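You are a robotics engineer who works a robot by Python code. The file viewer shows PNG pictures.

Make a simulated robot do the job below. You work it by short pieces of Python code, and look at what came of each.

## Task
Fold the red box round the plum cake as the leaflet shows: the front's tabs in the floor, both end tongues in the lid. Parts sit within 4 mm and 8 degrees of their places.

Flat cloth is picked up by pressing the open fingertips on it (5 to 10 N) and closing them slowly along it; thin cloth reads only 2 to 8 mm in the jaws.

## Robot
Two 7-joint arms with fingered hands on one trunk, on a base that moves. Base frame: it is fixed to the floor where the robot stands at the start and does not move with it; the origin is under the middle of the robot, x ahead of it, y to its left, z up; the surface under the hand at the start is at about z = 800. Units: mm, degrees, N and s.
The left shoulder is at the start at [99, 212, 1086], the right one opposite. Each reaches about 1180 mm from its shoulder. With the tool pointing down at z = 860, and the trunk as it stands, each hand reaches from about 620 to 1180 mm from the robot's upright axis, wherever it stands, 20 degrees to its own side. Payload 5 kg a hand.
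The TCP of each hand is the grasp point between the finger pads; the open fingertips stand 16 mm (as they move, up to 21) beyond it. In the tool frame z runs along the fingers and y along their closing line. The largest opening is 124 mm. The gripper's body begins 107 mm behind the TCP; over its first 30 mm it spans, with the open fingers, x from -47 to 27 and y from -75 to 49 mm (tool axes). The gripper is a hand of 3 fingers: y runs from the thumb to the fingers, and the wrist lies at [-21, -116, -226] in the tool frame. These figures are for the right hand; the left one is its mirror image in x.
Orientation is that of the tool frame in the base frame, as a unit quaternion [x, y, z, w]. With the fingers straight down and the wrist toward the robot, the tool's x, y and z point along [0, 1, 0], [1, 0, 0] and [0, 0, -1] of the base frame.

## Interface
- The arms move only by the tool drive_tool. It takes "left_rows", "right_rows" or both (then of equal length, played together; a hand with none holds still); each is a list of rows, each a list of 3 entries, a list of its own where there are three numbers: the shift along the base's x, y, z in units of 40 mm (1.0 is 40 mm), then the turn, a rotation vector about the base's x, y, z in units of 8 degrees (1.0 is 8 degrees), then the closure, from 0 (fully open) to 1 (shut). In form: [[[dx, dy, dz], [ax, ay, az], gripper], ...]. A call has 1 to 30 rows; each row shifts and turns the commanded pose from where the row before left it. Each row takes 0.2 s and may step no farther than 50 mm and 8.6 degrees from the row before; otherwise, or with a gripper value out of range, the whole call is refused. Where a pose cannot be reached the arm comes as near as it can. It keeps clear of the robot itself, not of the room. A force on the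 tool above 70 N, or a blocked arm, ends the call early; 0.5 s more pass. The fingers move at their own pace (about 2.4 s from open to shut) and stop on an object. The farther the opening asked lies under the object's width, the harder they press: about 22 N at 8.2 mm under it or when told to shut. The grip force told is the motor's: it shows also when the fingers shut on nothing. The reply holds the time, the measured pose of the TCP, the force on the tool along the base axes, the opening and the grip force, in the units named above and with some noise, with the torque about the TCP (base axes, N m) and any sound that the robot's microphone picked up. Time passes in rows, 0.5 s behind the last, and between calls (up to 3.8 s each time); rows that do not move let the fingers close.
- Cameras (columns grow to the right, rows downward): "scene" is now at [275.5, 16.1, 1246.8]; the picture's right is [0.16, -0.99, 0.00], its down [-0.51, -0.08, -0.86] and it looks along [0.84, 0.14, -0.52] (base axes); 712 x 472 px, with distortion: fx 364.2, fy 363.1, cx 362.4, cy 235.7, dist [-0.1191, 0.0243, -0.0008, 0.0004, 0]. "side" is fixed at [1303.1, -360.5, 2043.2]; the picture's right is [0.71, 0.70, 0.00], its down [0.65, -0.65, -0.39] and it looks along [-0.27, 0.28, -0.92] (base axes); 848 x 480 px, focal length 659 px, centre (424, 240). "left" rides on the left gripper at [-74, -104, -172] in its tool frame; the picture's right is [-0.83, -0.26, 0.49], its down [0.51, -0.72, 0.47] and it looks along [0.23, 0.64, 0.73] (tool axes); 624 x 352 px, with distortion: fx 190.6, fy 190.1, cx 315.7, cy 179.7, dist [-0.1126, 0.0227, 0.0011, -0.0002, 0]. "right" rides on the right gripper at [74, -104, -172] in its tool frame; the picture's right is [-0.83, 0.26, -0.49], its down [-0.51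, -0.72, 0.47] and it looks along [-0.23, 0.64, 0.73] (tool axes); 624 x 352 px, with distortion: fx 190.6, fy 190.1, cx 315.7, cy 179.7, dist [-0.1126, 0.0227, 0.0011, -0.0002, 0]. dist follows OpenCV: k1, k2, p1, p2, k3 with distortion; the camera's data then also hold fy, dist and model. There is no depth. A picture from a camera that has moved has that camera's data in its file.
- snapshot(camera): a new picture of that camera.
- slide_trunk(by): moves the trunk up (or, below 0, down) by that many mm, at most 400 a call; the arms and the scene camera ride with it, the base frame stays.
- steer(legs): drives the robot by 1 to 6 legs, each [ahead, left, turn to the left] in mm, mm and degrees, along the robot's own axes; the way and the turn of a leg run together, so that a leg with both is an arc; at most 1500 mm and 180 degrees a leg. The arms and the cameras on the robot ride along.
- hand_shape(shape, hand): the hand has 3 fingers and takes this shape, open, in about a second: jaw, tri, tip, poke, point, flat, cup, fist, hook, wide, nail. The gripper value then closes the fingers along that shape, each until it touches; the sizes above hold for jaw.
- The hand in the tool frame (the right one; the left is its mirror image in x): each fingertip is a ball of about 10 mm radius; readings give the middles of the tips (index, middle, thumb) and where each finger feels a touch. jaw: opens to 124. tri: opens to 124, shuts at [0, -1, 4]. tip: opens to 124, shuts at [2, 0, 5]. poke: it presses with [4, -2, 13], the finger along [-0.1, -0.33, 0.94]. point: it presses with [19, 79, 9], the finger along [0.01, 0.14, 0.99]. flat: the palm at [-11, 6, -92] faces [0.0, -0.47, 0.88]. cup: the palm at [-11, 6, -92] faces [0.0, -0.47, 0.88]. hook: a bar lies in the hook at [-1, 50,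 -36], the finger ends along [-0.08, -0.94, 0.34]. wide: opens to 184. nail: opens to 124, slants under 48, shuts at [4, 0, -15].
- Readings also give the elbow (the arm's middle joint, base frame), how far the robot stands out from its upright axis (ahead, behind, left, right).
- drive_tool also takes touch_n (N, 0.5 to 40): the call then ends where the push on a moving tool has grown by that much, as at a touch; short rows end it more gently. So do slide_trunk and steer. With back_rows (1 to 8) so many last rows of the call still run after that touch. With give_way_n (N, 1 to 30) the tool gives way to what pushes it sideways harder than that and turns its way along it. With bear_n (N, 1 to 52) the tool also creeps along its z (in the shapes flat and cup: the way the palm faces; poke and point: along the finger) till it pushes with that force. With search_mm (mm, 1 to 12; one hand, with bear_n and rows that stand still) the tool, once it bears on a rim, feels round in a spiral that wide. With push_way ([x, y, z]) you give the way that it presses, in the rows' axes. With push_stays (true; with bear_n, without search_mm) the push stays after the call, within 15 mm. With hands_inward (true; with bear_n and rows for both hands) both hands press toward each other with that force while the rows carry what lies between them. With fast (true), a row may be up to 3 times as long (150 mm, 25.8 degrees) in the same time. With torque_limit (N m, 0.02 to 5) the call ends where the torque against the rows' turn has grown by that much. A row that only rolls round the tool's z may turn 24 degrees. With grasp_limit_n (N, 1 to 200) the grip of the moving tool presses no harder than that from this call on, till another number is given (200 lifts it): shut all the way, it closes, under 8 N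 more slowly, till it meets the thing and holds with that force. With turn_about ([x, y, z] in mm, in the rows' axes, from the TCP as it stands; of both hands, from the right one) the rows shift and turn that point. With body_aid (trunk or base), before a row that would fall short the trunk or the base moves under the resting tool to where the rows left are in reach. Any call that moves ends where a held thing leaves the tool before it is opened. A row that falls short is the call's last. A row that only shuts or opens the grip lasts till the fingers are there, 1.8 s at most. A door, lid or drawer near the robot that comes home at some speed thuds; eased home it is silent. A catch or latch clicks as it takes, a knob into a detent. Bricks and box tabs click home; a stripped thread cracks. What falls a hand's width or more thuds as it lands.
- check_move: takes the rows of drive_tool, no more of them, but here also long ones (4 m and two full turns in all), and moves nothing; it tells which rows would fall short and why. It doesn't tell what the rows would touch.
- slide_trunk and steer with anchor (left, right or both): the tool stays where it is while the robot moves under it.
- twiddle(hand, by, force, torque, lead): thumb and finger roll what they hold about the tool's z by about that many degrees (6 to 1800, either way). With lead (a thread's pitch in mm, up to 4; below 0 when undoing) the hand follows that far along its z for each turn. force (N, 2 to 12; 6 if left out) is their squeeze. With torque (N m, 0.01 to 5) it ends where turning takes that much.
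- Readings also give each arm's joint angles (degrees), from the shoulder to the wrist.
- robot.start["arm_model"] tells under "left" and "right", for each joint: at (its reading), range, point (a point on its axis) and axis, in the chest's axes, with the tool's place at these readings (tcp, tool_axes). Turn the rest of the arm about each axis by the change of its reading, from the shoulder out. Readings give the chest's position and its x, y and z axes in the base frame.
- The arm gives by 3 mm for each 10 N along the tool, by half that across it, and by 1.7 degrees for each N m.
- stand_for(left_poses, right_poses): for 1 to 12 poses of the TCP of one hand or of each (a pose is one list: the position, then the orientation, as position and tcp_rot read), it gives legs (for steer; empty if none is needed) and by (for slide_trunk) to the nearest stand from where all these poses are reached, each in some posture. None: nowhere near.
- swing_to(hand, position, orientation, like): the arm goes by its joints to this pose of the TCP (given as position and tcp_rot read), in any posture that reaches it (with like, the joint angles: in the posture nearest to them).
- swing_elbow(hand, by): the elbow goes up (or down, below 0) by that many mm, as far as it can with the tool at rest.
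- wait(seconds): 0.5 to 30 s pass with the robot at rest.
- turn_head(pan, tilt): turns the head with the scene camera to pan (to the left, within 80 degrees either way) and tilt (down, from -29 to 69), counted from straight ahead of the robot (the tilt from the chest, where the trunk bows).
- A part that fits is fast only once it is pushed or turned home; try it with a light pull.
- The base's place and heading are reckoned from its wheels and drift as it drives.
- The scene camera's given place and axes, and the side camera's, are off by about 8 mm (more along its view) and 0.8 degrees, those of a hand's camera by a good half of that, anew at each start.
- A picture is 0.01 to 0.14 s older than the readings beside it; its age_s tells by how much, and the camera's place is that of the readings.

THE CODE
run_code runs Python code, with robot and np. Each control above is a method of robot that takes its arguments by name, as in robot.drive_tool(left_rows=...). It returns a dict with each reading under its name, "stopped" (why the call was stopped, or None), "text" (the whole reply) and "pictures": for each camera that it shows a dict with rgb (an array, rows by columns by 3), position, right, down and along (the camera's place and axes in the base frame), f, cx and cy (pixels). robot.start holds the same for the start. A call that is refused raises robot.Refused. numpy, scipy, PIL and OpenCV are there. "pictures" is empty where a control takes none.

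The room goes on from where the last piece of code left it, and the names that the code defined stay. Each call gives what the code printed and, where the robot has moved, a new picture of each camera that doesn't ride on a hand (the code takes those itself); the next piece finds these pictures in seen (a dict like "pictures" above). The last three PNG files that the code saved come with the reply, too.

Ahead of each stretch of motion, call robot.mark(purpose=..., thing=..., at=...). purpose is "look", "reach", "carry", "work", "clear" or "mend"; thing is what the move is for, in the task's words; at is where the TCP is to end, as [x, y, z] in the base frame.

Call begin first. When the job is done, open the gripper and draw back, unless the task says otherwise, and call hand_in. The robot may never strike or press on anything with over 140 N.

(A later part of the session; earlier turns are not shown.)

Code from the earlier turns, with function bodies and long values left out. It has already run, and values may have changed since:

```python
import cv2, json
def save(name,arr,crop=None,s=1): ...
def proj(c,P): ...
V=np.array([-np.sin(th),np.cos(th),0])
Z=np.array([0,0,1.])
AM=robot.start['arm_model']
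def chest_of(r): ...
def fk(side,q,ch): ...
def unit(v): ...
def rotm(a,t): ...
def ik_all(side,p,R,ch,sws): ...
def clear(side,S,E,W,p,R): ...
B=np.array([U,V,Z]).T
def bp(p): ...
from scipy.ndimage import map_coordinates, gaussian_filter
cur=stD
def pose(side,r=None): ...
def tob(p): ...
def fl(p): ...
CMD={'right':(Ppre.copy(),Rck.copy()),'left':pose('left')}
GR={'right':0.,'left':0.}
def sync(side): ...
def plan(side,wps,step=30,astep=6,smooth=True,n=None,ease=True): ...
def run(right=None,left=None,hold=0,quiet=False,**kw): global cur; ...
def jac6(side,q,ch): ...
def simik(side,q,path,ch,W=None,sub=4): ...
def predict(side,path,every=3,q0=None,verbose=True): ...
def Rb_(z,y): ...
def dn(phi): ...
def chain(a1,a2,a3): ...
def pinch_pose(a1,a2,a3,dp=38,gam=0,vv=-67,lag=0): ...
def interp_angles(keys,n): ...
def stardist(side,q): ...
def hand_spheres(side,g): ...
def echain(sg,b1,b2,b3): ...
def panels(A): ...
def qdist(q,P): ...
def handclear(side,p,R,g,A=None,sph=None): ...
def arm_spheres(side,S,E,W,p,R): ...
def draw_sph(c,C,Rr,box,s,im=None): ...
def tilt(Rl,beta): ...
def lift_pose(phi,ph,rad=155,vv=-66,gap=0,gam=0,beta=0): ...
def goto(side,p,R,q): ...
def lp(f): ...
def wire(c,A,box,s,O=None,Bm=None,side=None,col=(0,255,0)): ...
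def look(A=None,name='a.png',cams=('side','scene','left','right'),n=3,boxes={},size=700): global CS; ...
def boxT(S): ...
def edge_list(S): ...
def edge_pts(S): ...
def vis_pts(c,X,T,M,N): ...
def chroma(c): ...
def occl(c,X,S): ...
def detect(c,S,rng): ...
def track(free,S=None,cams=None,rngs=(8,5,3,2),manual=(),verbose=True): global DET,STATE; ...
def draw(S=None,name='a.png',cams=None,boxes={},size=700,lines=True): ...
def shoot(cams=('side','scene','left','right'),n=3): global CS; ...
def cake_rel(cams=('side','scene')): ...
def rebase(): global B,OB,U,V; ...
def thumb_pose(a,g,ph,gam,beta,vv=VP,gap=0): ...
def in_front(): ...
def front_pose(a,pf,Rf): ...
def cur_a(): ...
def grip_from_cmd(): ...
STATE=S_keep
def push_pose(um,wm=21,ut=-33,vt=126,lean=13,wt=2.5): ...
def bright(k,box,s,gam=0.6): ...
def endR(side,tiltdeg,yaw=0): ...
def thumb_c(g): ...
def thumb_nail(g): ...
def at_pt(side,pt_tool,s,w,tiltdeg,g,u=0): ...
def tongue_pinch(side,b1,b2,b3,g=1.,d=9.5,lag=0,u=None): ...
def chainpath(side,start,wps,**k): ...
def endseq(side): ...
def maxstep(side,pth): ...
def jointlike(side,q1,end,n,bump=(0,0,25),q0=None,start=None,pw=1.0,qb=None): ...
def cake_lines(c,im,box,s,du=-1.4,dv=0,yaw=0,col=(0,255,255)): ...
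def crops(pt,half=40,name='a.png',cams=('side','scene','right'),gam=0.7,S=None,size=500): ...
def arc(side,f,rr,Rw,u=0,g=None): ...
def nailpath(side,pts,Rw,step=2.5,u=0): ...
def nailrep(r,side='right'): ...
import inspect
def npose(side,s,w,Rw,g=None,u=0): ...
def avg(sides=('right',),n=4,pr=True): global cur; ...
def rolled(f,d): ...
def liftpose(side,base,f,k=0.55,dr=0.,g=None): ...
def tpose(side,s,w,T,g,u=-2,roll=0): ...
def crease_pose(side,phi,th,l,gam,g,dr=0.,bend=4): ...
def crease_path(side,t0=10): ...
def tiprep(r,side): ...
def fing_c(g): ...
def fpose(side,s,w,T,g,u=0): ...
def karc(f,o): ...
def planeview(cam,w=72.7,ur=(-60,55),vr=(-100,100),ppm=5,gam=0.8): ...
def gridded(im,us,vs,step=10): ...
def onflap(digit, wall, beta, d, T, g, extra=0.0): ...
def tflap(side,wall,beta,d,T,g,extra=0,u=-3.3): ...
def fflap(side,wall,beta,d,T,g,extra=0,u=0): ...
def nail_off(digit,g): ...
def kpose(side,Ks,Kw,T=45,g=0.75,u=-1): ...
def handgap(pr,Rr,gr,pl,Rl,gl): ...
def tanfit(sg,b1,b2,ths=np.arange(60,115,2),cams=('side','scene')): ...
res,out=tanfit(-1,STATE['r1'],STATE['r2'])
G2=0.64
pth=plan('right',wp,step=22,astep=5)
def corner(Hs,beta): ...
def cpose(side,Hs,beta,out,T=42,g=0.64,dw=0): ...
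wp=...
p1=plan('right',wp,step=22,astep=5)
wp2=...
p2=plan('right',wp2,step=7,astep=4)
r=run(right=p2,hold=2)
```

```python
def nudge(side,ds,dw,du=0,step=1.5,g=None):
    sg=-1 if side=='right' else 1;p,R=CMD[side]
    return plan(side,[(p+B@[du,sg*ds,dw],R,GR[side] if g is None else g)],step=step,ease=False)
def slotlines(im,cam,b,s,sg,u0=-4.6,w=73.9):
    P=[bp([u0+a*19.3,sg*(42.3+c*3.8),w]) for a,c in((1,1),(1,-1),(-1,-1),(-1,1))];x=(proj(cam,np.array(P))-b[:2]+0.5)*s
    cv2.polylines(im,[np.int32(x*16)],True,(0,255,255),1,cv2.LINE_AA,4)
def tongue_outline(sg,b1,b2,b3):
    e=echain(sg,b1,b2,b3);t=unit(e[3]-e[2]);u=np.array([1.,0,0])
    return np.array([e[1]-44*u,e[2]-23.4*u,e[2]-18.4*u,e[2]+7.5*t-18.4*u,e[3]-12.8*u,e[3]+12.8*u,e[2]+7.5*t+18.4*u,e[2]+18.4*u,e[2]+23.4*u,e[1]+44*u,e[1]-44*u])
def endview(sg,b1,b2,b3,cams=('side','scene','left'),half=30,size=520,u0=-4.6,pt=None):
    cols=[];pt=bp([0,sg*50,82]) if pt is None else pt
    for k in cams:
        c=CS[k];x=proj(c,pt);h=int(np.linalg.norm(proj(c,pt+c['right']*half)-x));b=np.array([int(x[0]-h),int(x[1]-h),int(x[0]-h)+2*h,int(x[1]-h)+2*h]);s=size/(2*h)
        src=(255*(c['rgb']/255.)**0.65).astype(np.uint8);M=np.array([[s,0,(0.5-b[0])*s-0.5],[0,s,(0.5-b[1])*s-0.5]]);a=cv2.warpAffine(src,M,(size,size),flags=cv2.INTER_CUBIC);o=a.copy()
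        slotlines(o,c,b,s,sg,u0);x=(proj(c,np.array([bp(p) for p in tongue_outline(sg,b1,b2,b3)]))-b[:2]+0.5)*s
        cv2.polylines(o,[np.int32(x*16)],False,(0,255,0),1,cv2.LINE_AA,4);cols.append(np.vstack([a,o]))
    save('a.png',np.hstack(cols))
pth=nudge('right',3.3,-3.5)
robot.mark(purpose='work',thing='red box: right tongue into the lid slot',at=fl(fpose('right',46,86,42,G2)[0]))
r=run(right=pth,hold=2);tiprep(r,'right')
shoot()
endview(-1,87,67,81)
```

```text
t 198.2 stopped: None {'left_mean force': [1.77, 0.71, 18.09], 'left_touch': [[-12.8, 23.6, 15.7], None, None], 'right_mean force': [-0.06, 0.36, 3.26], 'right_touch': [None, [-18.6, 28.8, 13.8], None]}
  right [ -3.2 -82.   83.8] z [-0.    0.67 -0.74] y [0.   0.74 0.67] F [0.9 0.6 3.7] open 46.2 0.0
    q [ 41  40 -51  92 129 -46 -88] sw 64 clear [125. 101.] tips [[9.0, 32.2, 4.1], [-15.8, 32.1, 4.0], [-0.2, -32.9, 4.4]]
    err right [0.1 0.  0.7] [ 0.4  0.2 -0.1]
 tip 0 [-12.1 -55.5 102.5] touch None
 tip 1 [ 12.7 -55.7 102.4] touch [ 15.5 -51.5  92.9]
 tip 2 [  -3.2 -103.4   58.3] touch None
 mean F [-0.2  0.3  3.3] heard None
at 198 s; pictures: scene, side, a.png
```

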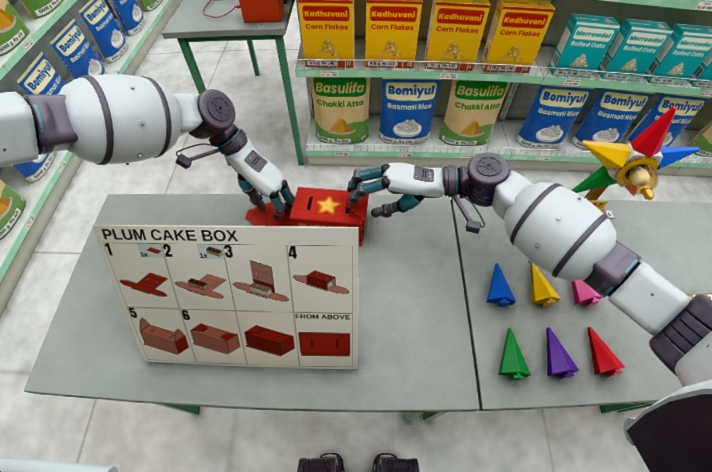

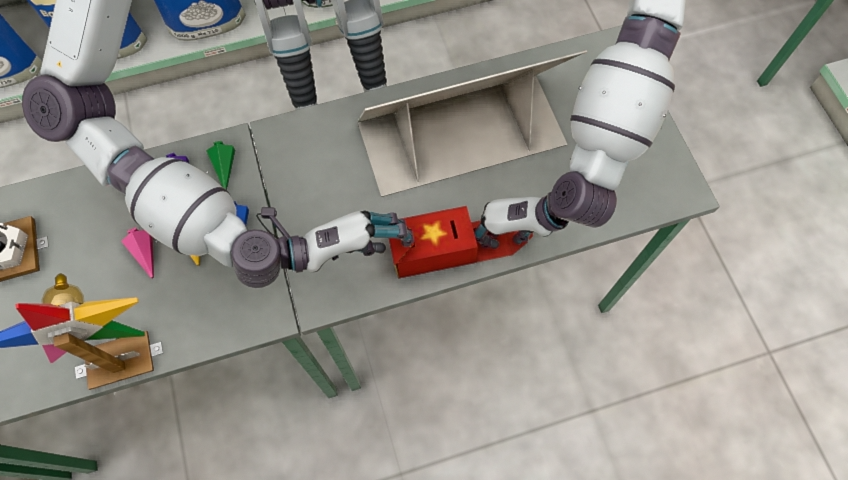

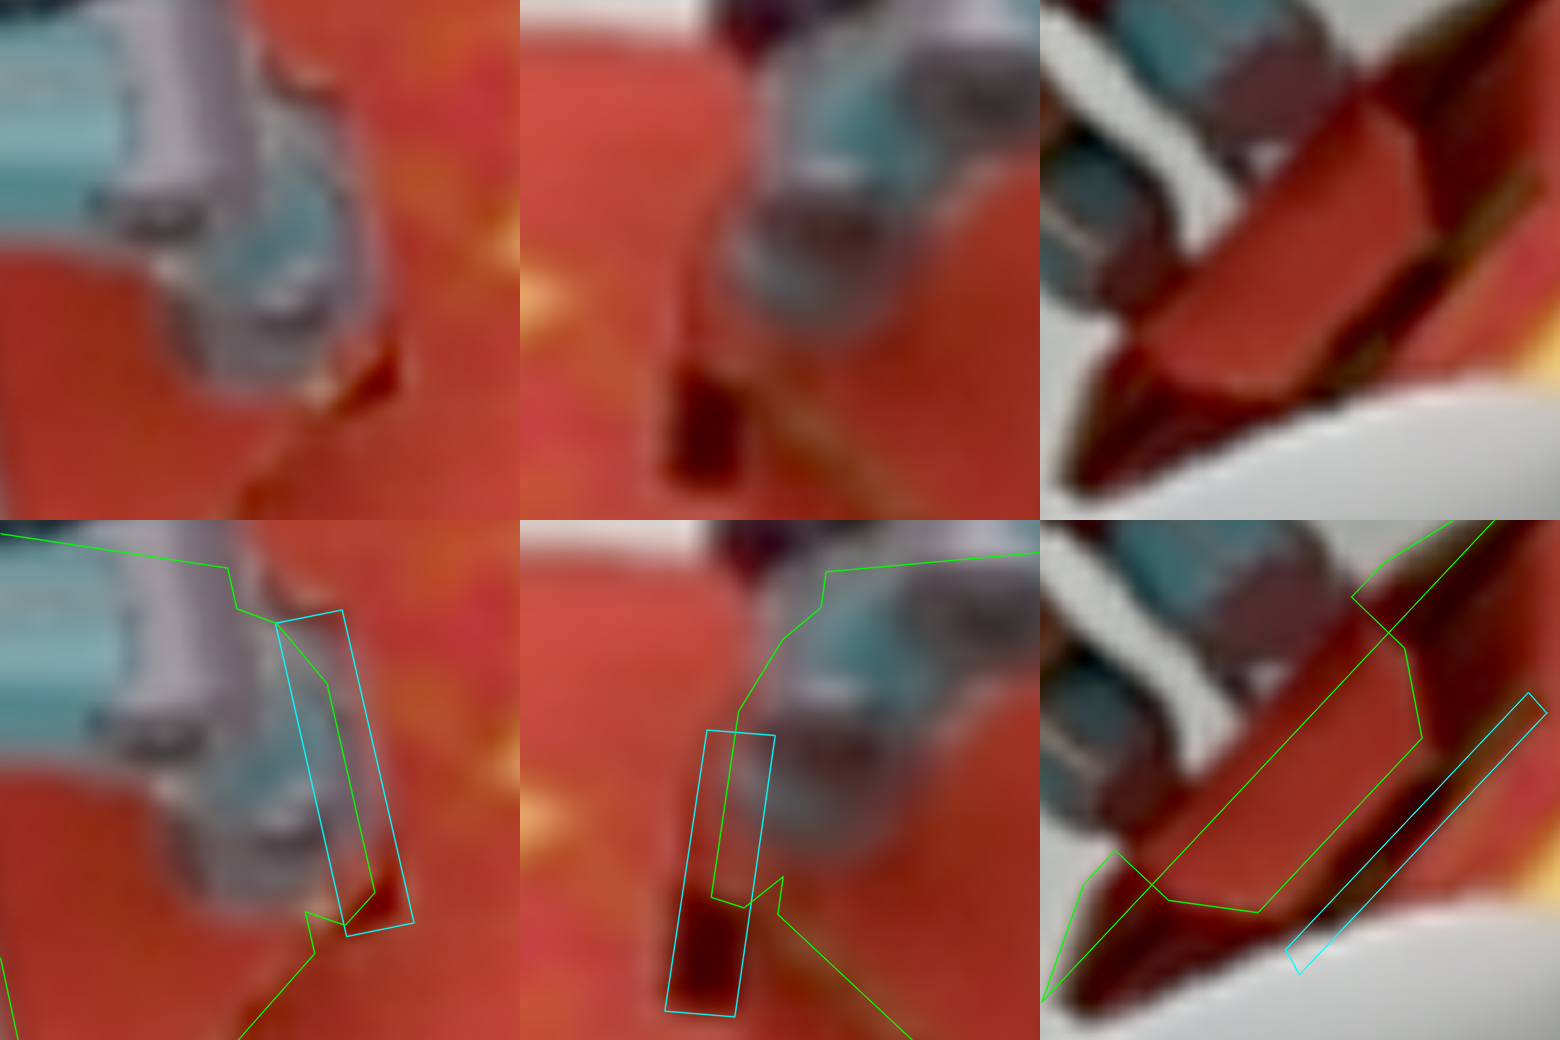

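```python
pth=nudge('right',0,-8.5,step=1.5)
r=run(right=pth,hold=2,touch_n=4);tiprep(r,'right')
shoot()
endview(-1,85,80,81)
```

```text
t 200.3 stopped: None {'left_mean force': [1.75, 0.14, 17.6], 'left_touch': [[-13.8, 22.2, 16.8], None, None], 'right_mean force': [-0.25, 0.01, 3.68], 'right_touch': [[8.6, 27.3, 12.2], [-18.0, 27.4, 13.3], None]}
  right [ -3.7 -83.9  76.5] z [ 0.    0.67 -0.74] y [0.   0.74 0.67] F [-0.7 -1.1  4.6] open 45.7 0.0
    q [ 40  40 -51  91 129 -46 -89] sw 63 clear [127.  94.] tips [[9.1, 32.2, 4.5], [-15.8, 32.1, 4.0], [-0.2, -32.9, 4.4]]
    err right [-0.4 -1.8  1.9] [ 0.4  0.1 -0.2]
 tip 0 [-12.7 -57.   94.9] touch [-12.2 -55.5  85.9]
 tip 1 [ 12.2 -57.5  95.1] touch [ 14.4 -54.7  85.1]
 tip 2 [  -3.6 -105.2   51. ] touch None
 mean F [-0.2 -0.1  3.7] heard None
at 200 s; pictures: scene, side, a.png
```

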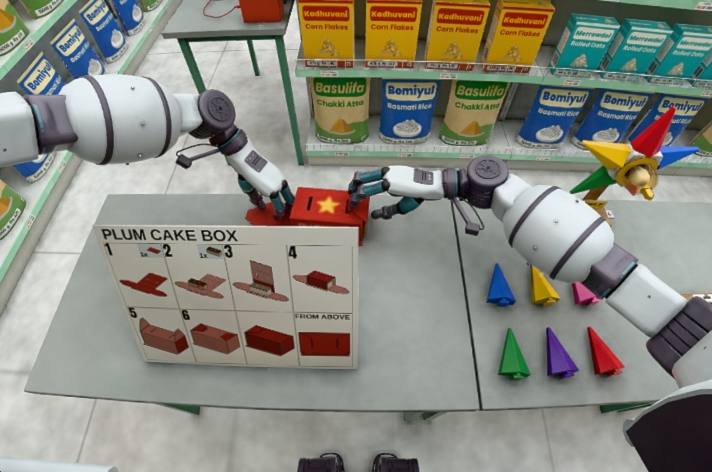

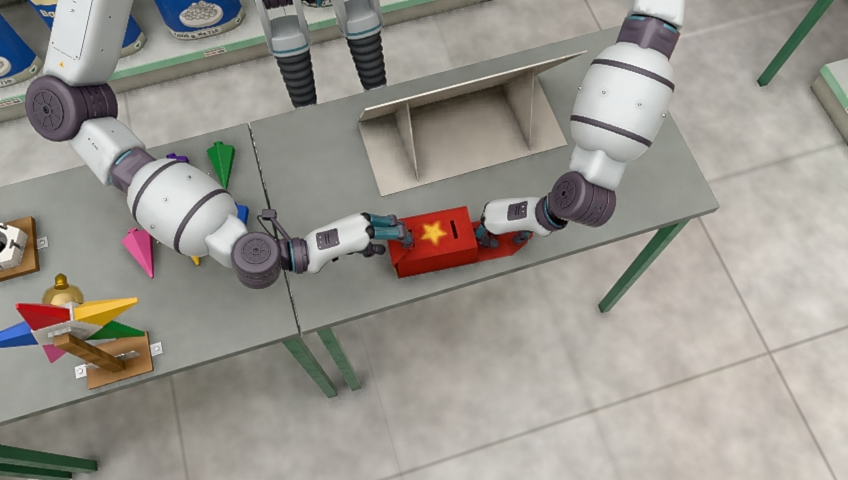

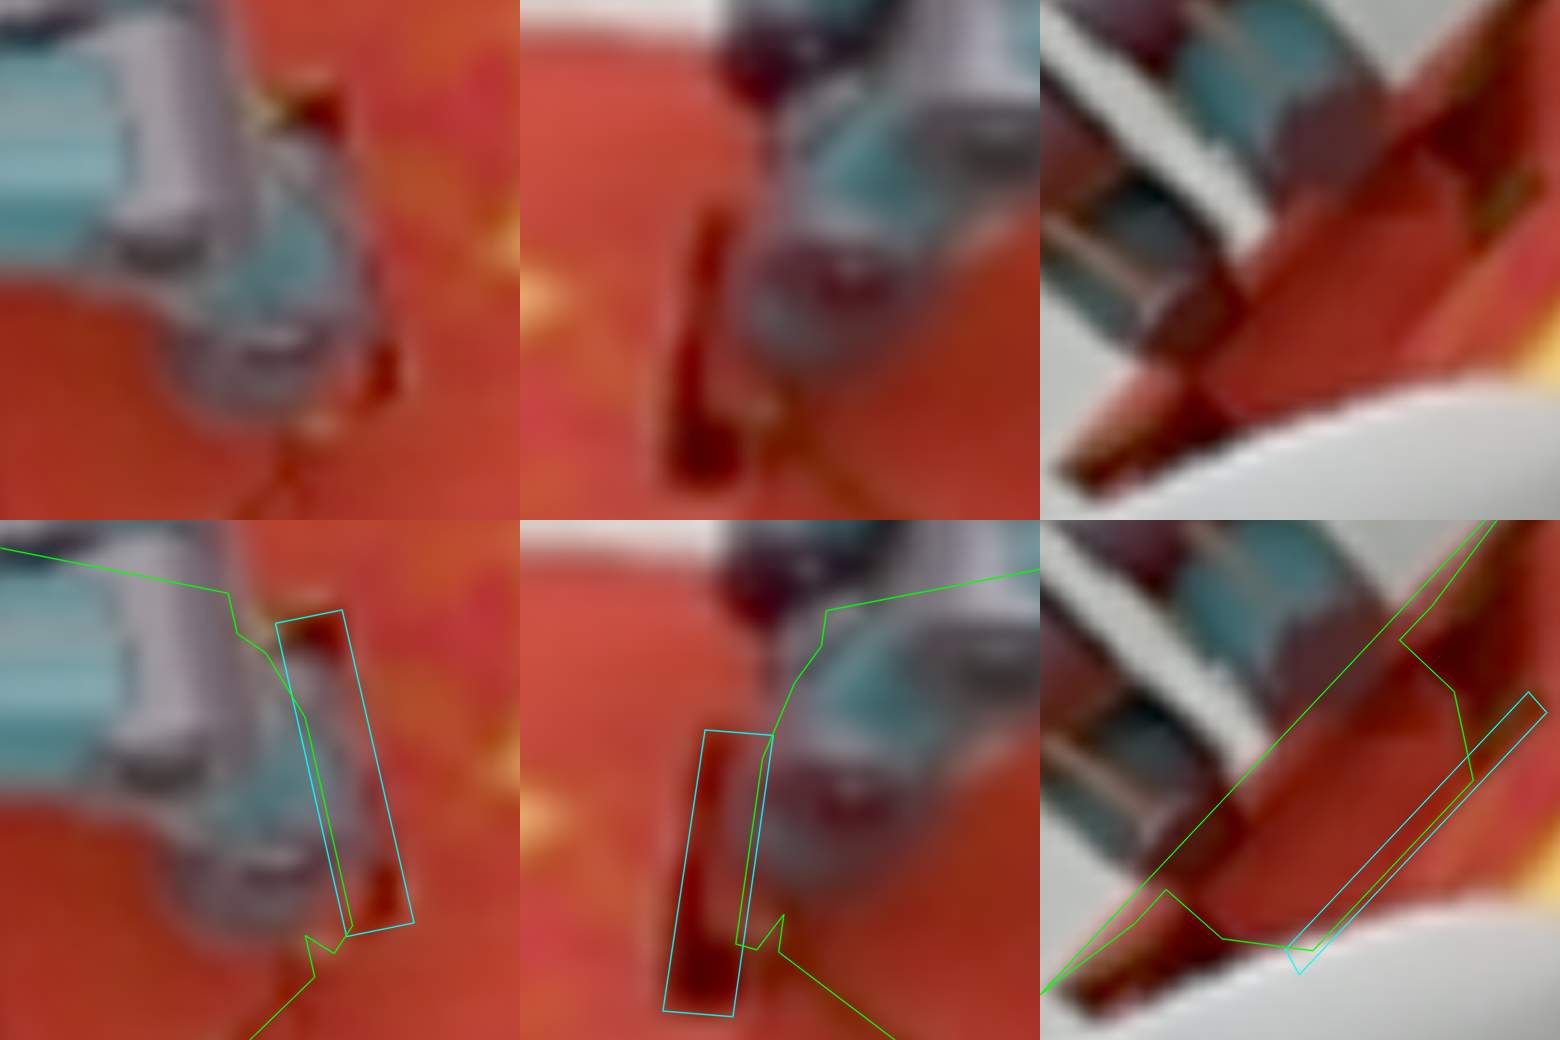

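```python
p,R=CMD['right']
pth=plan('right',[(p+B@[0,4,-3],R,G2),(p+B@[0,8.5,-10],R,G2)],step=1.6,ease=False)
r=run(right=pth,hold=2,touch_n=8);tiprep(r,'right');print(r.get('heard'))
shoot()
endview(-1,90,90,81)
```

```text
t 202.6 stopped: None {'left_mean force': [0.47, 0.92, 18.06], 'left_touch': [[-13.4, 22.8, 16.4], None, None], 'right_mean force': [-1.44, -1.62, 6.79], 'right_touch': [[9.9, 27.8, 10.7], [-15.4, 26.0, 9.0], None], 'heard': 'click, click, click, click'}
  right [ -2.3 -75.4  67.1] z [ 0.    0.68 -0.74] y [0.01 0.74 0.68] F [ 0.2 -2.1  7.6] open 44.6 0.1
    q [ 41  39 -52  90 129 -46 -90] sw 63 clear [132.  84.] tips [[9.1, 32.2, 4.5], [-16.5, 31.1, 5.4], [-0.2, -32.9, 4.4]]
    err right [ 1.  -1.9  2.5] [ 0.5  0.2 -0.3]
 tip 0 [-11.2 -48.6  85.5] touch [-12.  -47.7  78. ]
 tip 1 [ 14.4 -48.9  84. ] touch [ 13.3 -50.3  78. ]
 tip 2 [ -2.2 -96.7  41.6] touch None
 mean F [-0.4 -2.1  6.8] heard click, click, click, click
click, click, click, click
at 203 s; pictures: scene, side, a.png
```

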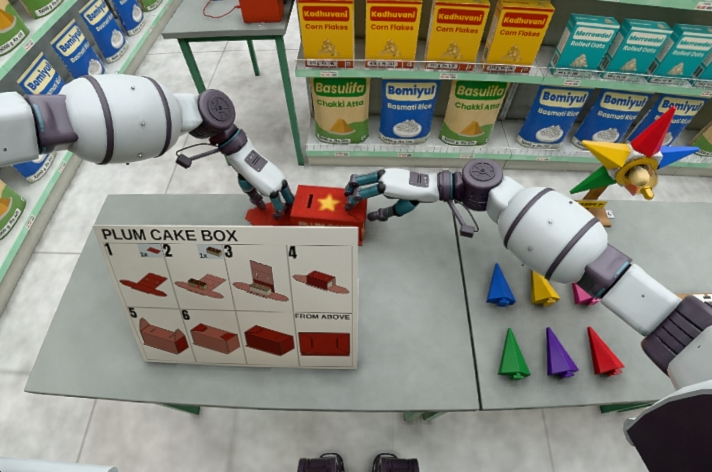

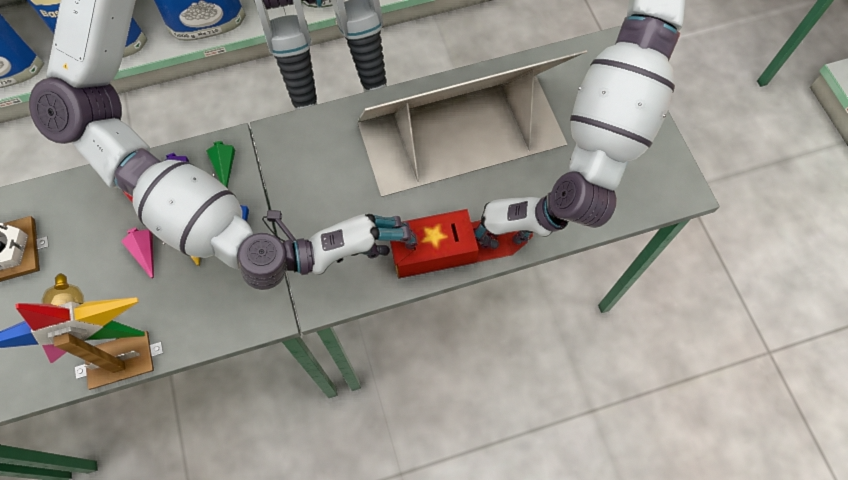

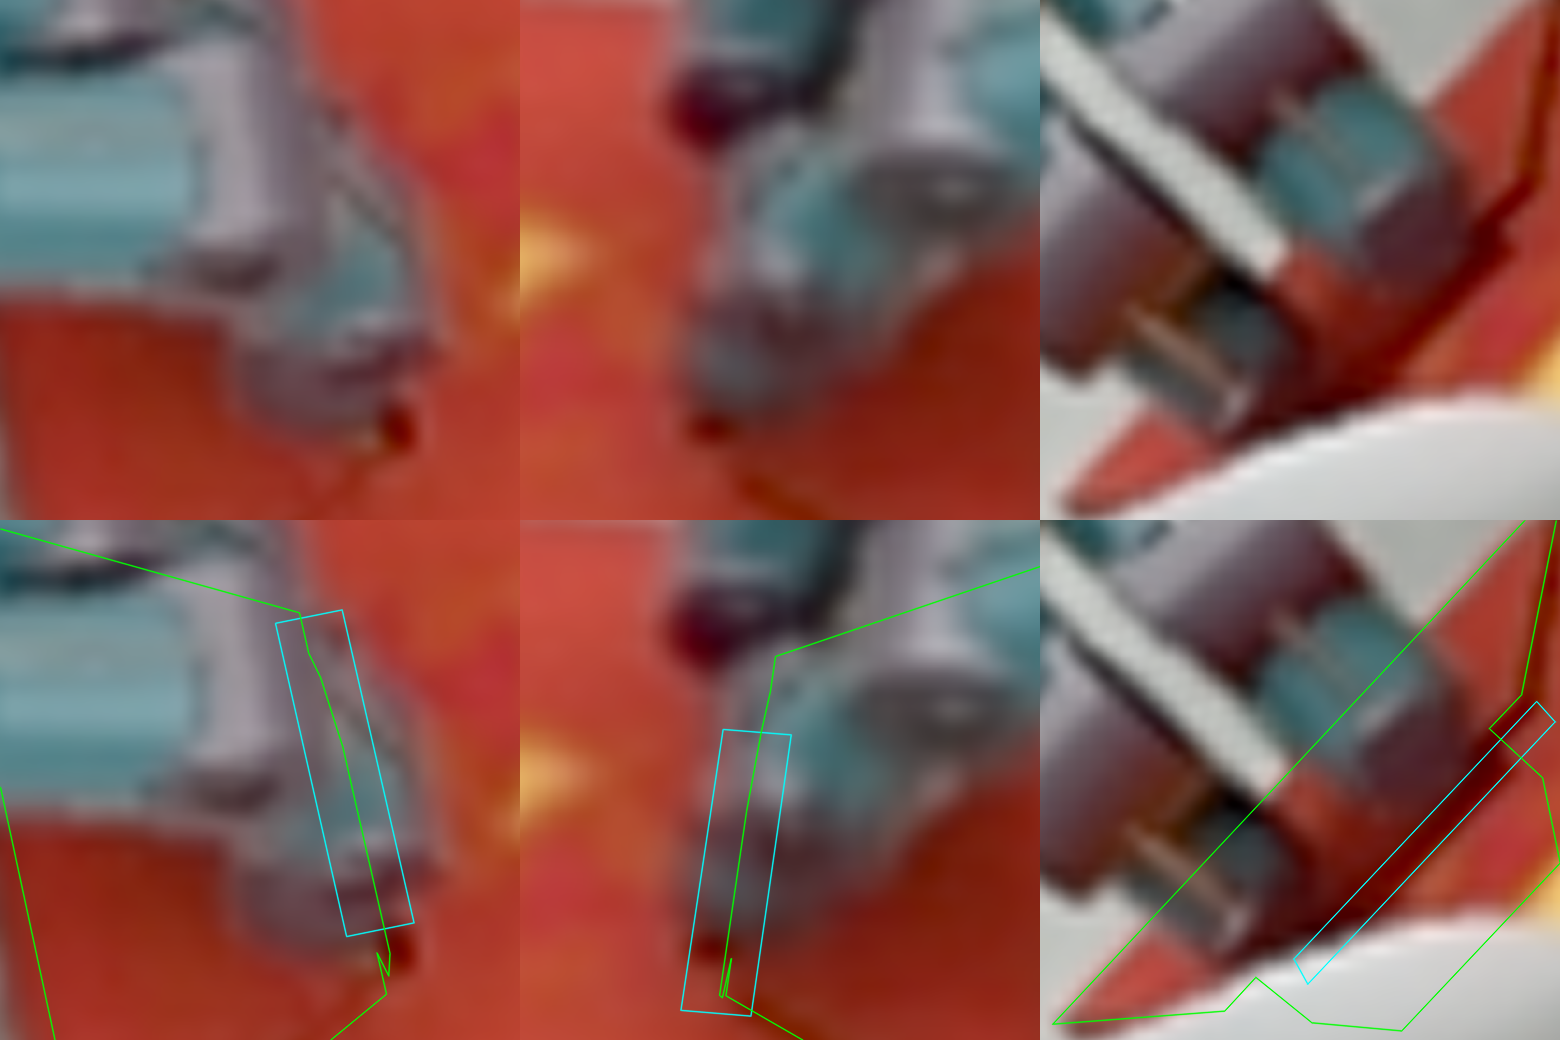

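```python
robot.mark(purpose='work',thing='red box: hold it down by the closed right flap',at=fl(pose('right')[0]))
r=run(right=[],hold=3,bear_n=10,push_way=[0,0,-1],push_stays=True);tiprep(r,'right')
shoot()
STATE.update(r1=90.3,r2=89.7,r3=85)
for a1 in(90,):
    STATE.update(a1=a1,a2=180-a1,a3=a1)
track(['du','dv','yaw'],rngs=(5,3,2))
ims=[]
for k in('side','scene'):
    im,us,vs=planeview(CS[k],w=73.9,ppm=4);ims.append(gridded(im,us,vs))
save('b.png',np.hstack(ims))
draw()
```

```text
t 203.7 stopped: None {'left_mean force': [1.01, 0.26, 17.53], 'left_touch': [[-13.9, 23.1, 15.8], None, None], 'right_mean force': [-1.03, -2.03, 8.7], 'right_touch': [[9.4, 27.2, 10.2], [-14.7, 26.4, 9.3], None]}
  right [ -3.4 -73.9  67.3] z [ 0.    0.68 -0.73] y [0.   0.73 0.68] F [ 0.4 -2.6  9.7] open 45.9 0.0
    q [ 41  39 -52  90 130 -46 -90] sw 63 clear [133.  82.] tips [[9.1, 32.2, 4.5], [-15.2, 31.7, 4.3], [-0.2, -32.9, 4.4]]
    err right [0. 0. 0.] [0. 0. 0.]
 tip 0 [-12.4 -47.2  85.8] touch [-12.7 -47.   78.2]
 tip 1 [ 11.9 -47.8  85.6] touch [ 11.4 -48.3  78.3]
 tip 2 [ -3.4 -95.1  41.7] touch None
 mean F [ 0.2 -2.3  8.7] heard None
{'side': 79, 'scene': 76, 'left': 104, 'right': 70} med 0.61 du 0.9±0.1, dv 0.1±0.1, yaw 0.1±0.1
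at 204 s; pictures: scene, side, b.png, a.png
```

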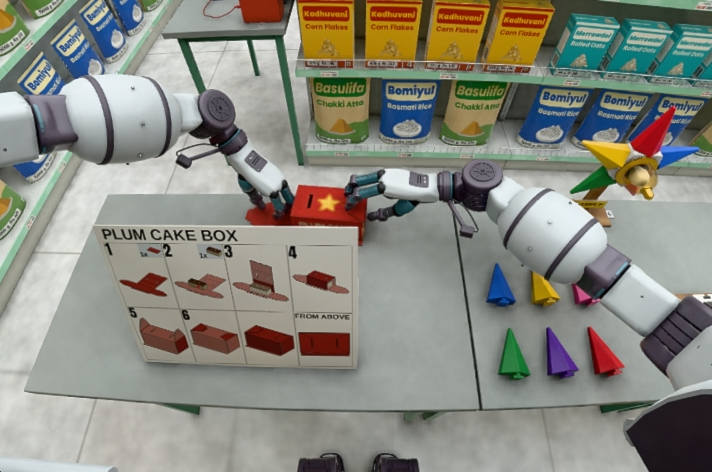

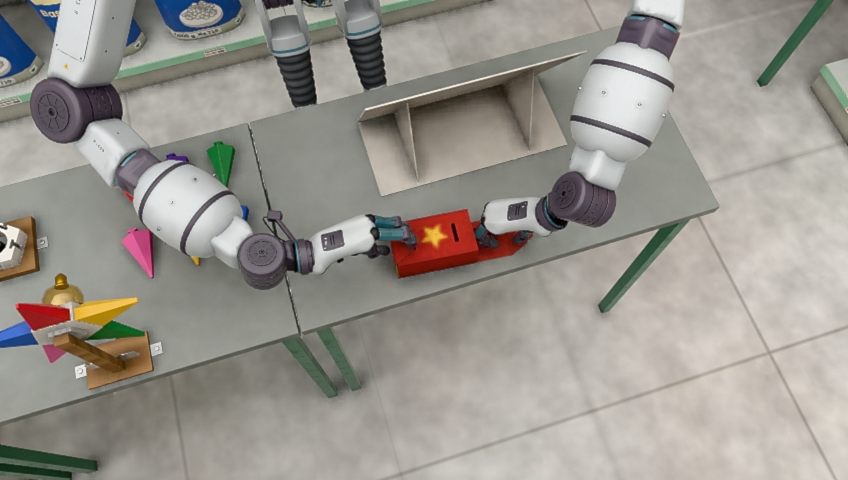

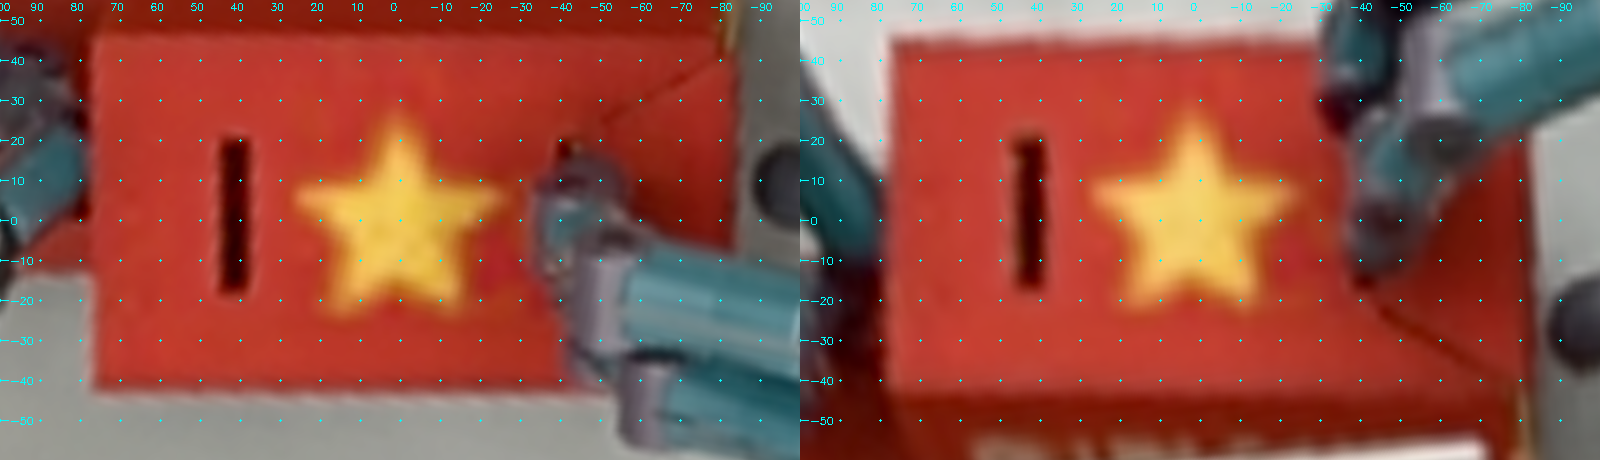

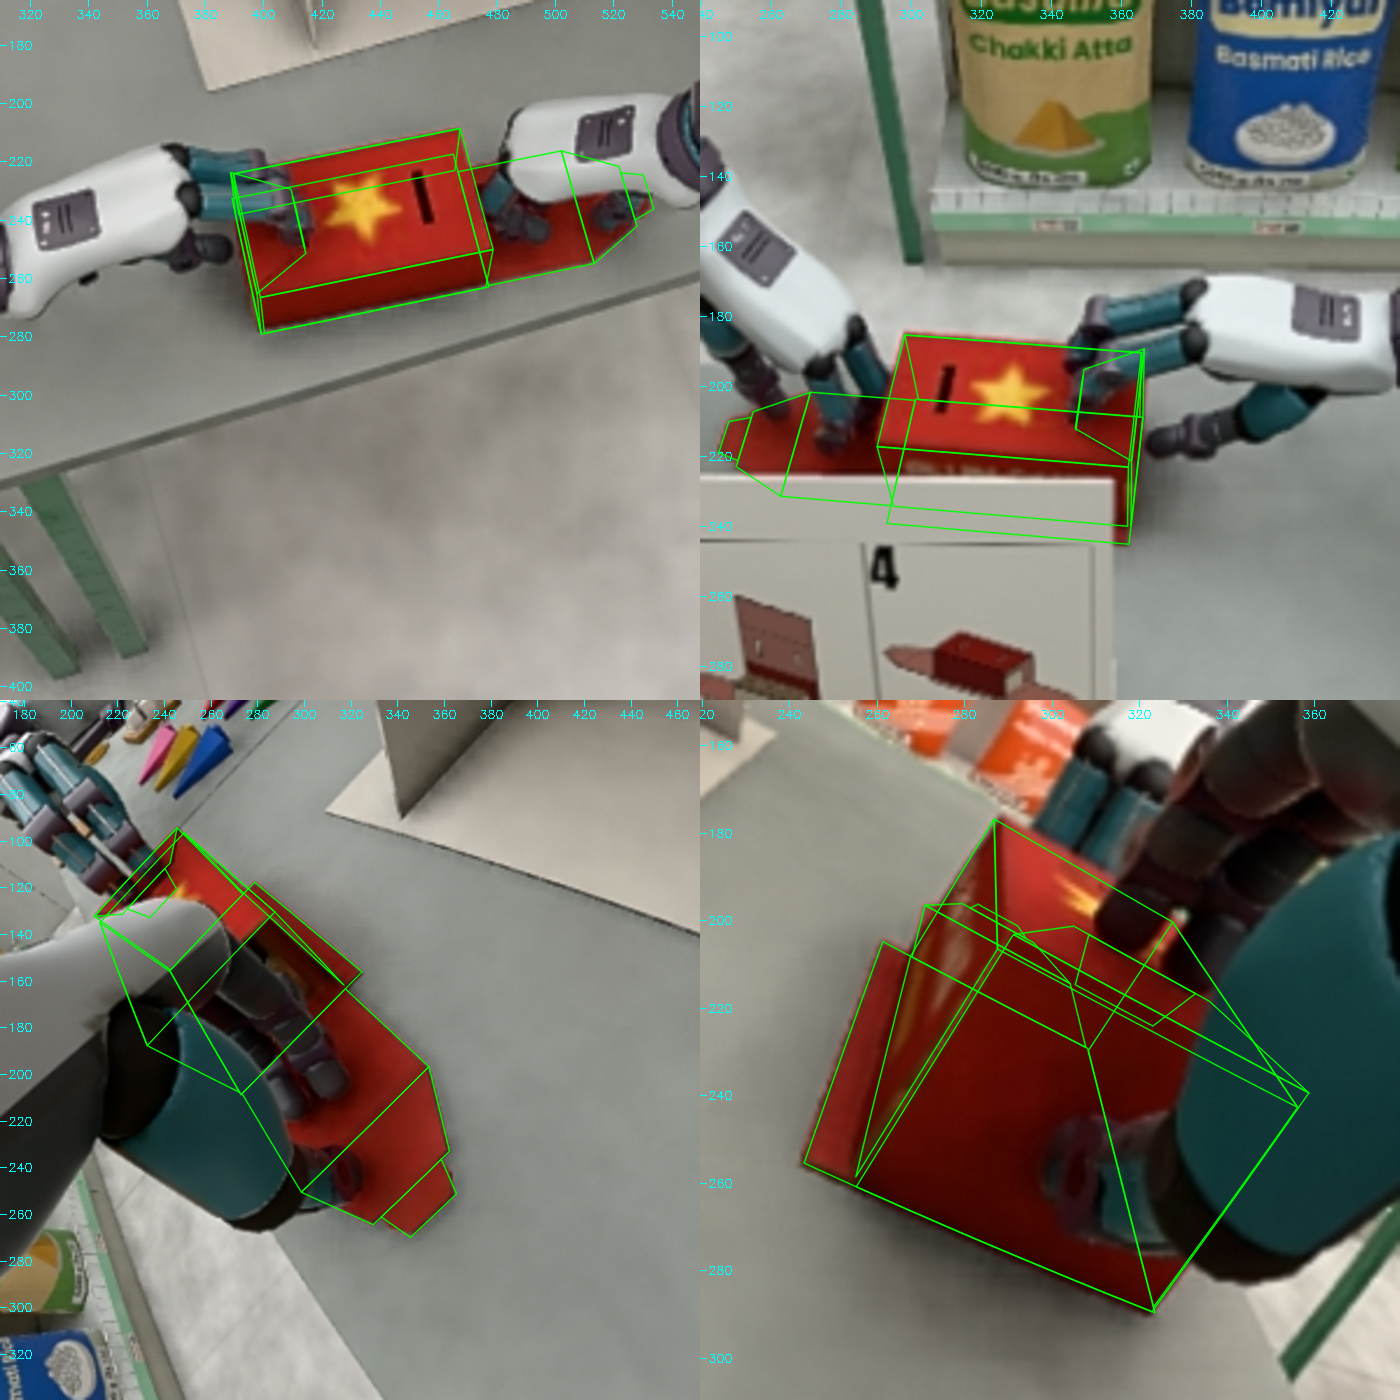

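```python
rebase();sync('left')
RL0=B@endR('left',38);RL1=rotm(V,np.radians(9))@RL0
NAILc=np.array([0,-46.2,16.3])
def seq_left():
    p,R=CMD['left']
    A=[(p+[0,0,16],R,0.76),npose('left',200,26,rotm(V,np.radians(5))@B@endR('left',26),0.56,u=-22),npose('left',198,8,RL1,0.5,u=-31),npose('left',197,1,RL1,0.5,u=-31)]
    base=npose('left',188.5,0.5,RL1,0.5,u=-26.5)
    Bq=[base]+[liftpose('left',base,f,dr=d,g=0.5) for f,d in((7,0),(20,1),(30,1.3),(42,1.5))]
    C=[tpose('left',200,76,25,0.55,u=-26,roll=6),tpose('left',222,48,35,0.65,u=-10,roll=2),tpose('left',221,22,38,0.7)]
    a,b,c=crease_path('left')
    D=[tpose('left',190,18,-8,0.93),tpose('left',201,15,25,0.8)]+[tpose('left',*karc(f,(7,0)),38,0.75) for f in(20,45,65,82)]
    E=[fpose('left',130,130,38,0.68),fpose('left',172,85,40,G2),fpose('left',160,72,40,G2),fflap('left',70,-10,29,41,G2),fflap('left',88,15,31,42,G2),fflap('left',90,42,33.5,42,G2),cpose('left',79.4,60,4),fpose('left',47,85,42,G2)]
    return A+Bq+C+a+b+c+D+E
pth=plan('left',seq_left(),step=22,astep=7,ease=False)
qs,w_=predict('left',pth,every=3)
print(min(handgap(*pose('right'),G2,*x) for x in pth))
```

```text
Traceback (most recent call last):
  File "code110", line 14, in <module>
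    pth=plan('left',seq_left(),step=22,astep=7,ease=False)
                    ~~~~~~~~^^
  File "code110", line 8, in seq_left
    Bq=[base]+[liftpose('left',base,f,dr=d,g=0.5) for f,d in((7,0),(20,1),(30,1.3),(42,1.5))]
               ~~~~~~~~^^^^^^^^^^^^^^^^^^^^^^^^^^
  File "code80", line 3, in liftpose
    p,R=base;n=p+R@NAIL;h=bp([tob(n)[0],sg*80,1.3]);ax=sg*U
    ^^^
ValueError: too many values to unpack (expected 2)
at 204 s; pictures: none, as the robot has not moved
```

```python
def seq_left():
    p,R=CMD['left']
    A=[(p+[0,0,16],R,0.76),npose('left',200,26,rotm(V,np.radians(5))@B@endR('left',26),0.56,u=-22),npose('left',198,8,RL1,0.5,u=-31),npose('left',197,1,RL1,0.5,u=-31)]
    base=npose('left',188.5,0.5,RL1,0.5,u=-26.5)
    Bq=[base]+[liftpose('left',base[:2],f,dr=d,g=0.5) for f,d in((7,0),(20,1),(30,1.3),(42,1.5))]
    C=[tpose('left',200,76,25,0.55,u=-26,roll=6),tpose('left',222,48,35,0.65,u=-10,roll=2),tpose('left',221,22,38,0.7)]
    a,b,c=crease_path('left')
    D=[tpose('left',190,18,-8,0.93),tpose('left',201,15,25,0.8)]+[tpose('left',*karc(f,(7,0)),38,0.75) for f in(20,45,65,82)]
    E=[fpose('left',130,130,38,0.68),fpose('left',172,85,40,G2),fpose('left',160,72,40,G2),fflap('left',70,-10,29,41,G2),fflap('left',88,15,31,42,G2),fflap('left',90,42,33.5,42,G2),cpose('left',79.4,60,4),fpose('left',47,85,42,G2)]
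    return A+Bq+C+a+b+c+D+E
pth=plan('left',seq_left(),step=22,astep=7,ease=False)
qs,w_=predict('left',pth,every=3)
print(min(handgap(*pose('right'),G2,*x) for x in pth))
print(AM['left']['range'])
```

```text
0 [  9. 147.  38.] [  91   46 -111   83  127  -56  -94] sw 108 [88. 98.]  
3 [ -8. 158.  58.] [  83   52 -103   81  144  -59 -101] sw 105 [ 59. 124.]  
6 [-23. 171.  55.] [  73   53  -95   73  162  -68 -109] sw 104 [ 41. 100.]  LIMIT
9 [-20. 148.  75.] [  79   54  -99   81  155  -59 -100] sw 104 [ 47. 136.]  
12 [-24. 148.  99.] [  84   56 -102   86  150  -56  -95] sw 104 [ 63. 165.]  
15 [ -7. 199.  65.] [  73   54  -94   70  164  -70 -116] sw 104 [ 58. 108.]  LIMIT
18 [ -2. 191.  51.] [  74   54  -95   72  160  -66 -115] sw 104 [ 52. 106.]  
21 [ -2. 188.  51.] [  86   55 -106   84  140  -51  -97] sw 107 [ 66. 116.]  
24 [ -2. 182.  54.] [ 100   49 -121   93  117  -44  -70] sw 114 [100. 106.]  
27 [ -2. 171.  34.] [ 102   44 -126   93  109  -42  -60] sw 118 [103.  79.]  
30 [ -2. 178.  21.] [  88   52 -110   85  132  -46  -89] sw 109 [57. 83.]  
33 [ -2. 182.  28.] [  75   53  -97   75  153  -60 -111] sw 105 [42. 94.]  
36 [ -2. 164.  78.] [  71   53  -91   73  164  -68 -116] sw 101 [ 44. 113.]  LIMIT
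39 [ -2. 115. 122.] [  74   55  -91   82  163  -61 -111] sw 99 [ 40. 157.]  LIMIT
42 [ -3. 110. 127.] [  75   55  -92   83  163  -60 -110] sw 99 [ 40. 162.]  LIMIT
45 [ -3. 179.  99.] [  72   55  -91   74  165  -69 -115] sw 101 [ 57. 131.]  LIMIT
48 [ -3. 180.  58.] [  69   52  -91   68  166  -72 -119] sw 102 [45. 83.]  LIMIT
51 [ -3. 123.  94.] [  71   53  -90   77  167  -65 -116] sw 100 [ 27. 114.]  LIMIT
54 [-3. 74. 67.] [  69   49  -90   77  167  -61 -117] sw 98 [ 2. 85.]  LIMIT
rows 55 worst leaf,table,joint [ 2. 71. -3.]
73.93993050521037
[[-66.0, 170.0], [-23.0, 147.0], [-147.0, 147.0], [2.0, 144.0], [-164.0, 164.0], [-115.0, 115.0], [-172.0, 172.0]]
at 204 s; pictures: none, as the robot has not moved
```

```python
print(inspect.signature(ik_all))
ch=chest_of(cur);rg=np.array(AM['left']['range'])
def opts(pz,sws=(95,105,115,125,135,145)):
    p,R,g=pz;out=[]
    for sw_ in sws:
        for q in ik_all('left',p,R,ch,[sw_]):
            q=np.array(q if np.ndim(q[0])==0 and len(q)==7 else q[0] if np.ndim(q[0]) else q[1],float)
            _,_,pts,_=fk('left',q,ch);c=clear('left',pts[1],pts[3],pts[5],p,R);mg=np.minimum(q-rg[:,0],rg[:,1]-q).min()
            out.append((sw_,q.round().astype(int),np.round(c).astype(int),int(mg)))
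    return out
x=ik_all('left',*fpose('left',47,85,42,G2)[:2],ch,[110]);print(x[:2])
for nm,pz in(('final',fpose('left',47,85,42,G2)),('nail',npose('left',197,1,RL1,0.5,u=-31)),('crease',crease_pose('left',18,125,9.5,-4,0.95,-1.5))):
    print(nm)
    for o_ in opts(pz): print('  ',o_)
```

```text
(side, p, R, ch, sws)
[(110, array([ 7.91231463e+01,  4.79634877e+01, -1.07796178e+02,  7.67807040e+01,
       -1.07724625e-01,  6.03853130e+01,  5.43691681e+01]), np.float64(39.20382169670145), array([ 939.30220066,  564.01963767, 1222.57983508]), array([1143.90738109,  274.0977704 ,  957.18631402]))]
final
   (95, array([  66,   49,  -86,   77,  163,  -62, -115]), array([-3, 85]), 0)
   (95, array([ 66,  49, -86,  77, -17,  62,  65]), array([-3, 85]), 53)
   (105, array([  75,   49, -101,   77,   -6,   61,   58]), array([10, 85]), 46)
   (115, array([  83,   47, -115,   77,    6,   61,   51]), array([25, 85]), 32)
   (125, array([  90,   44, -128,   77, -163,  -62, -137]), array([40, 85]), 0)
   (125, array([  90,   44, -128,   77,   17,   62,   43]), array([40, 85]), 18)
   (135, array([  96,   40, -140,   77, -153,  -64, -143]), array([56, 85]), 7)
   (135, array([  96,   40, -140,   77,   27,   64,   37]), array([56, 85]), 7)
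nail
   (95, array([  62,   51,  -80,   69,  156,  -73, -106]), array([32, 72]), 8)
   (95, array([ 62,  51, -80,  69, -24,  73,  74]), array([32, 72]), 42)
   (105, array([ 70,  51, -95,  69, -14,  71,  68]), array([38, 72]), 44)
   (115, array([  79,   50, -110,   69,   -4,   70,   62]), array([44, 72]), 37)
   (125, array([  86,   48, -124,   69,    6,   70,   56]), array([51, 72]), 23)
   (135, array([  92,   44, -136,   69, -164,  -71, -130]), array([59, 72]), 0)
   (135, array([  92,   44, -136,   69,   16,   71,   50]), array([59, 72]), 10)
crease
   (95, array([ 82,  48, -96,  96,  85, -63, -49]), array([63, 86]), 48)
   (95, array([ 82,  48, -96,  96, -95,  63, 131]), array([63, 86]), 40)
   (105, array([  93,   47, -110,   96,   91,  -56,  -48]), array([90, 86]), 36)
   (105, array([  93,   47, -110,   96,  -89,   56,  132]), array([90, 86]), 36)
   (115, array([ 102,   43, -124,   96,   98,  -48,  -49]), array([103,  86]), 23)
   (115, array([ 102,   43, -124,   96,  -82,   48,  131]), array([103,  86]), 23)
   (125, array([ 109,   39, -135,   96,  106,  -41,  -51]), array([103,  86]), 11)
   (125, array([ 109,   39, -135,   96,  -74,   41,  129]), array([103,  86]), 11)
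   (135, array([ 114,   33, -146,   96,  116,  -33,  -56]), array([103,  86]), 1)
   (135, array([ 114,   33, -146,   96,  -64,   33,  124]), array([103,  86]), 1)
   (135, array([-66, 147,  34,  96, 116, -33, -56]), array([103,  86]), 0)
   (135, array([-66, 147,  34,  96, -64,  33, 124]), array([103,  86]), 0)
at 204 s; pictures: none, as the robot has not moved
```

```python
def sols(p,R,sws,neg=True):
    out=[]
    for t_ in ik_all('left',p,R,ch,sws):
        q=t_[1]
        if (q[5]<0)!=neg or q[0]<0: continue
        _,_,pts,_=fk('left',q,ch);c=clear('left',pts[1],pts[3],pts[5],p,R);mg=np.minimum(q-rg[:,0],rg[:,1]-q).min()
        out.append((t_[0],q,c,mg))
    return out
def genpose(s,w,T,g,yaw,roll,c,u=0):
    Rl=rotm(Z,np.radians(yaw))@rotm(np.array([0,1.,0]),np.radians(roll))@endR('left',T)
    return bp(np.array([u,s,w])-Rl@c),B@Rl,g
for nm,s,w,g,c in(('final',47,85,0.55,fing_c(0.55)*[-1,1,1]),('nail',195,13,0.7,thumb_c(0.7))):
  for T in(28,34,40):
    for yaw in(-15,0,15):
        row=[]
        for roll in(-12,0,12):
            p,R,_=genpose(s,w,T,g,yaw,roll,c);ss=[x for x in sols(p,R,[95,100,105,110,115,120,125]) if x[1][4]>0]
            if ss:
                b_=max(ss,key=lambda x:min(x[2][0]-15,x[3]*2));row.append('sw%d cl%d mg%d'%(b_[0],b_[2][0],b_[3]))
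            else: row.append('none')
        print(nm,'T',T,'yaw',yaw,row)
```

```text
final T 28 yaw -15 ['sw100 cl37 mg10', 'sw100 cl45 mg12', 'sw95 cl42 mg17']
final T 28 yaw 0 ['sw105 cl21 mg2', 'sw105 cl31 mg4', 'sw100 cl31 mg10']
final T 28 yaw 15 ['sw100 cl-19 mg7', 'sw105 cl0 mg0', 'sw105 cl13 mg1']
final T 34 yaw -15 ['sw100 cl26 mg5', 'sw100 cl34 mg6', 'sw100 cl40 mg7']
final T 34 yaw 0 ['sw100 cl3 mg2', 'sw100 cl11 mg3', 'sw100 cl18 mg3']
final T 34 yaw 15 ['sw95 cl-30 mg5', 'sw95 cl-22 mg6', 'sw95 cl-10 mg6']
final T 40 yaw -15 ['sw100 cl19 mg0', 'sw100 cl24 mg1', 'sw100 cl25 mg2']
final T 40 yaw 0 ['sw95 cl-7 mg2', 'sw95 cl0 mg2', 'sw95 cl-1 mg3']
final T 40 yaw 15 ['none', 'none', 'none']
nail T 28 yaw -15 ['sw100 cl36 mg13', 'sw100 cl35 mg14', 'sw100 cl37 mg15']
nail T 28 yaw 0 ['sw100 cl30 mg10', 'sw100 cl33 mg11', 'sw100 cl34 mg11']
nail T 28 yaw 15 ['sw100 cl17 mg6', 'sw100 cl27 mg8', 'sw100 cl32 mg7']
nail T 34 yaw -15 ['sw100 cl33 mg9', 'sw100 cl32 mg10', 'sw100 cl29 mg10']
nail T 34 yaw 0 ['sw95 cl30 mg10', 'sw95 cl32 mg10', 'sw95 cl26 mg10']
nail T 34 yaw 15 ['sw95 cl25 mg6', 'sw95 cl32 mg7', 'sw95 cl32 mg7']
nail T 40 yaw -15 ['sw95 cl26 mg9', 'sw100 cl27 mg5', 'sw105 cl25 mg1']
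nail T 40 yaw 0 ['sw95 cl35 mg4', 'sw95 cl32 mg5', 'sw95 cl26 mg5']
nail T 40 yaw 15 ['none', 'sw95 cl37 mg0', 'sw95 cl37 mg0']
at 204 s; pictures: none, as the robot has not moved
```

```python
qL=np.array(cur['left_joint angles'],float)
p,R=CMD['left']
def swingcheck(q0,q1,g,n=25,verbose=False):
    worst={};pr,Rr=pose('right')
    for t in np.linspace(0,1,n):
        q=q0+(q1-q0)*t;P,Q,pts,_=fk('left',q,ch);c=clear('left',pts[1],pts[3],pts[5],P,Q);h=handclear('left',P,Q,g,STATE)
        d=dict(leaf=c[0],armtable=c[1],hand=min(h.values()),right=handgap(pr,Rr,G2,P,Q,g))
        if verbose: print('%.2f'%t,tob(P).round(),q.round(),{k:int(v) for k,v in d.items()},h)
        for k,v in d.items(): worst[k]=min(worst.get(k,999),int(v))
    return worst
for h1 in(30,60,90):
    st_=plan('left',[(p+B@[0,h1*0.4,h1],R,0.5)],step=20);q1=simik('left',qL,st_,ch)[-1]
    for h2 in(40,70,100):
        P2=npose('left',203,h2,RL1,0.5,u=-28)
        for sw_ in(120,):
            q2=[x for x in sols(P2[0],P2[1],[sw_],neg=False)][0][1]
            print(h1,h2,sw_,q2.round(),swingcheck(np.array(q1),q2,0.5))
```

```text
30 40 120 [  87.   51. -119.   72.    2.   69.   61.] {'leaf': 64, 'armtable': 67, 'hand': -3, 'right': 115}
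30 70 120 [  91.   53. -121.   76.    2.   69.   62.] {'leaf': 77, 'armtable': 72, 'hand': 1, 'right': 115}
30 100 120 [  95.   54. -123.   79.    3.   68.   64.] {'leaf': 89, 'armtable': 77, 'hand': 5, 'right': 115}
60 40 120 [  87.   51. -119.   72.    2.   69.   61.] {'leaf': 66, 'armtable': 92, 'hand': 23, 'right': 130}
60 70 120 [  91.   53. -121.   76.    2.   69.   62.] {'leaf': 81, 'armtable': 97, 'hand': 27, 'right': 130}
60 100 120 [  95.   54. -123.   79.    3.   68.   64.] {'leaf': 93, 'armtable': 102, 'hand': 31, 'right': 130}
90 40 120 [  87.   51. -119.   72.    2.   69.   61.] {'leaf': 66, 'armtable': 110, 'hand': 42, 'right': 146}
90 70 120 [  91.   53. -121.   76.    2.   69.   62.] {'leaf': 81, 'armtable': 122, 'hand': 53, 'right': 146}
90 100 120 [  95.   54. -123.   79.    3.   68.   64.] {'leaf': 94, 'armtable': 127, 'hand': 57, 'right': 146}
at 204 s; pictures: none, as the robot has not moved
```

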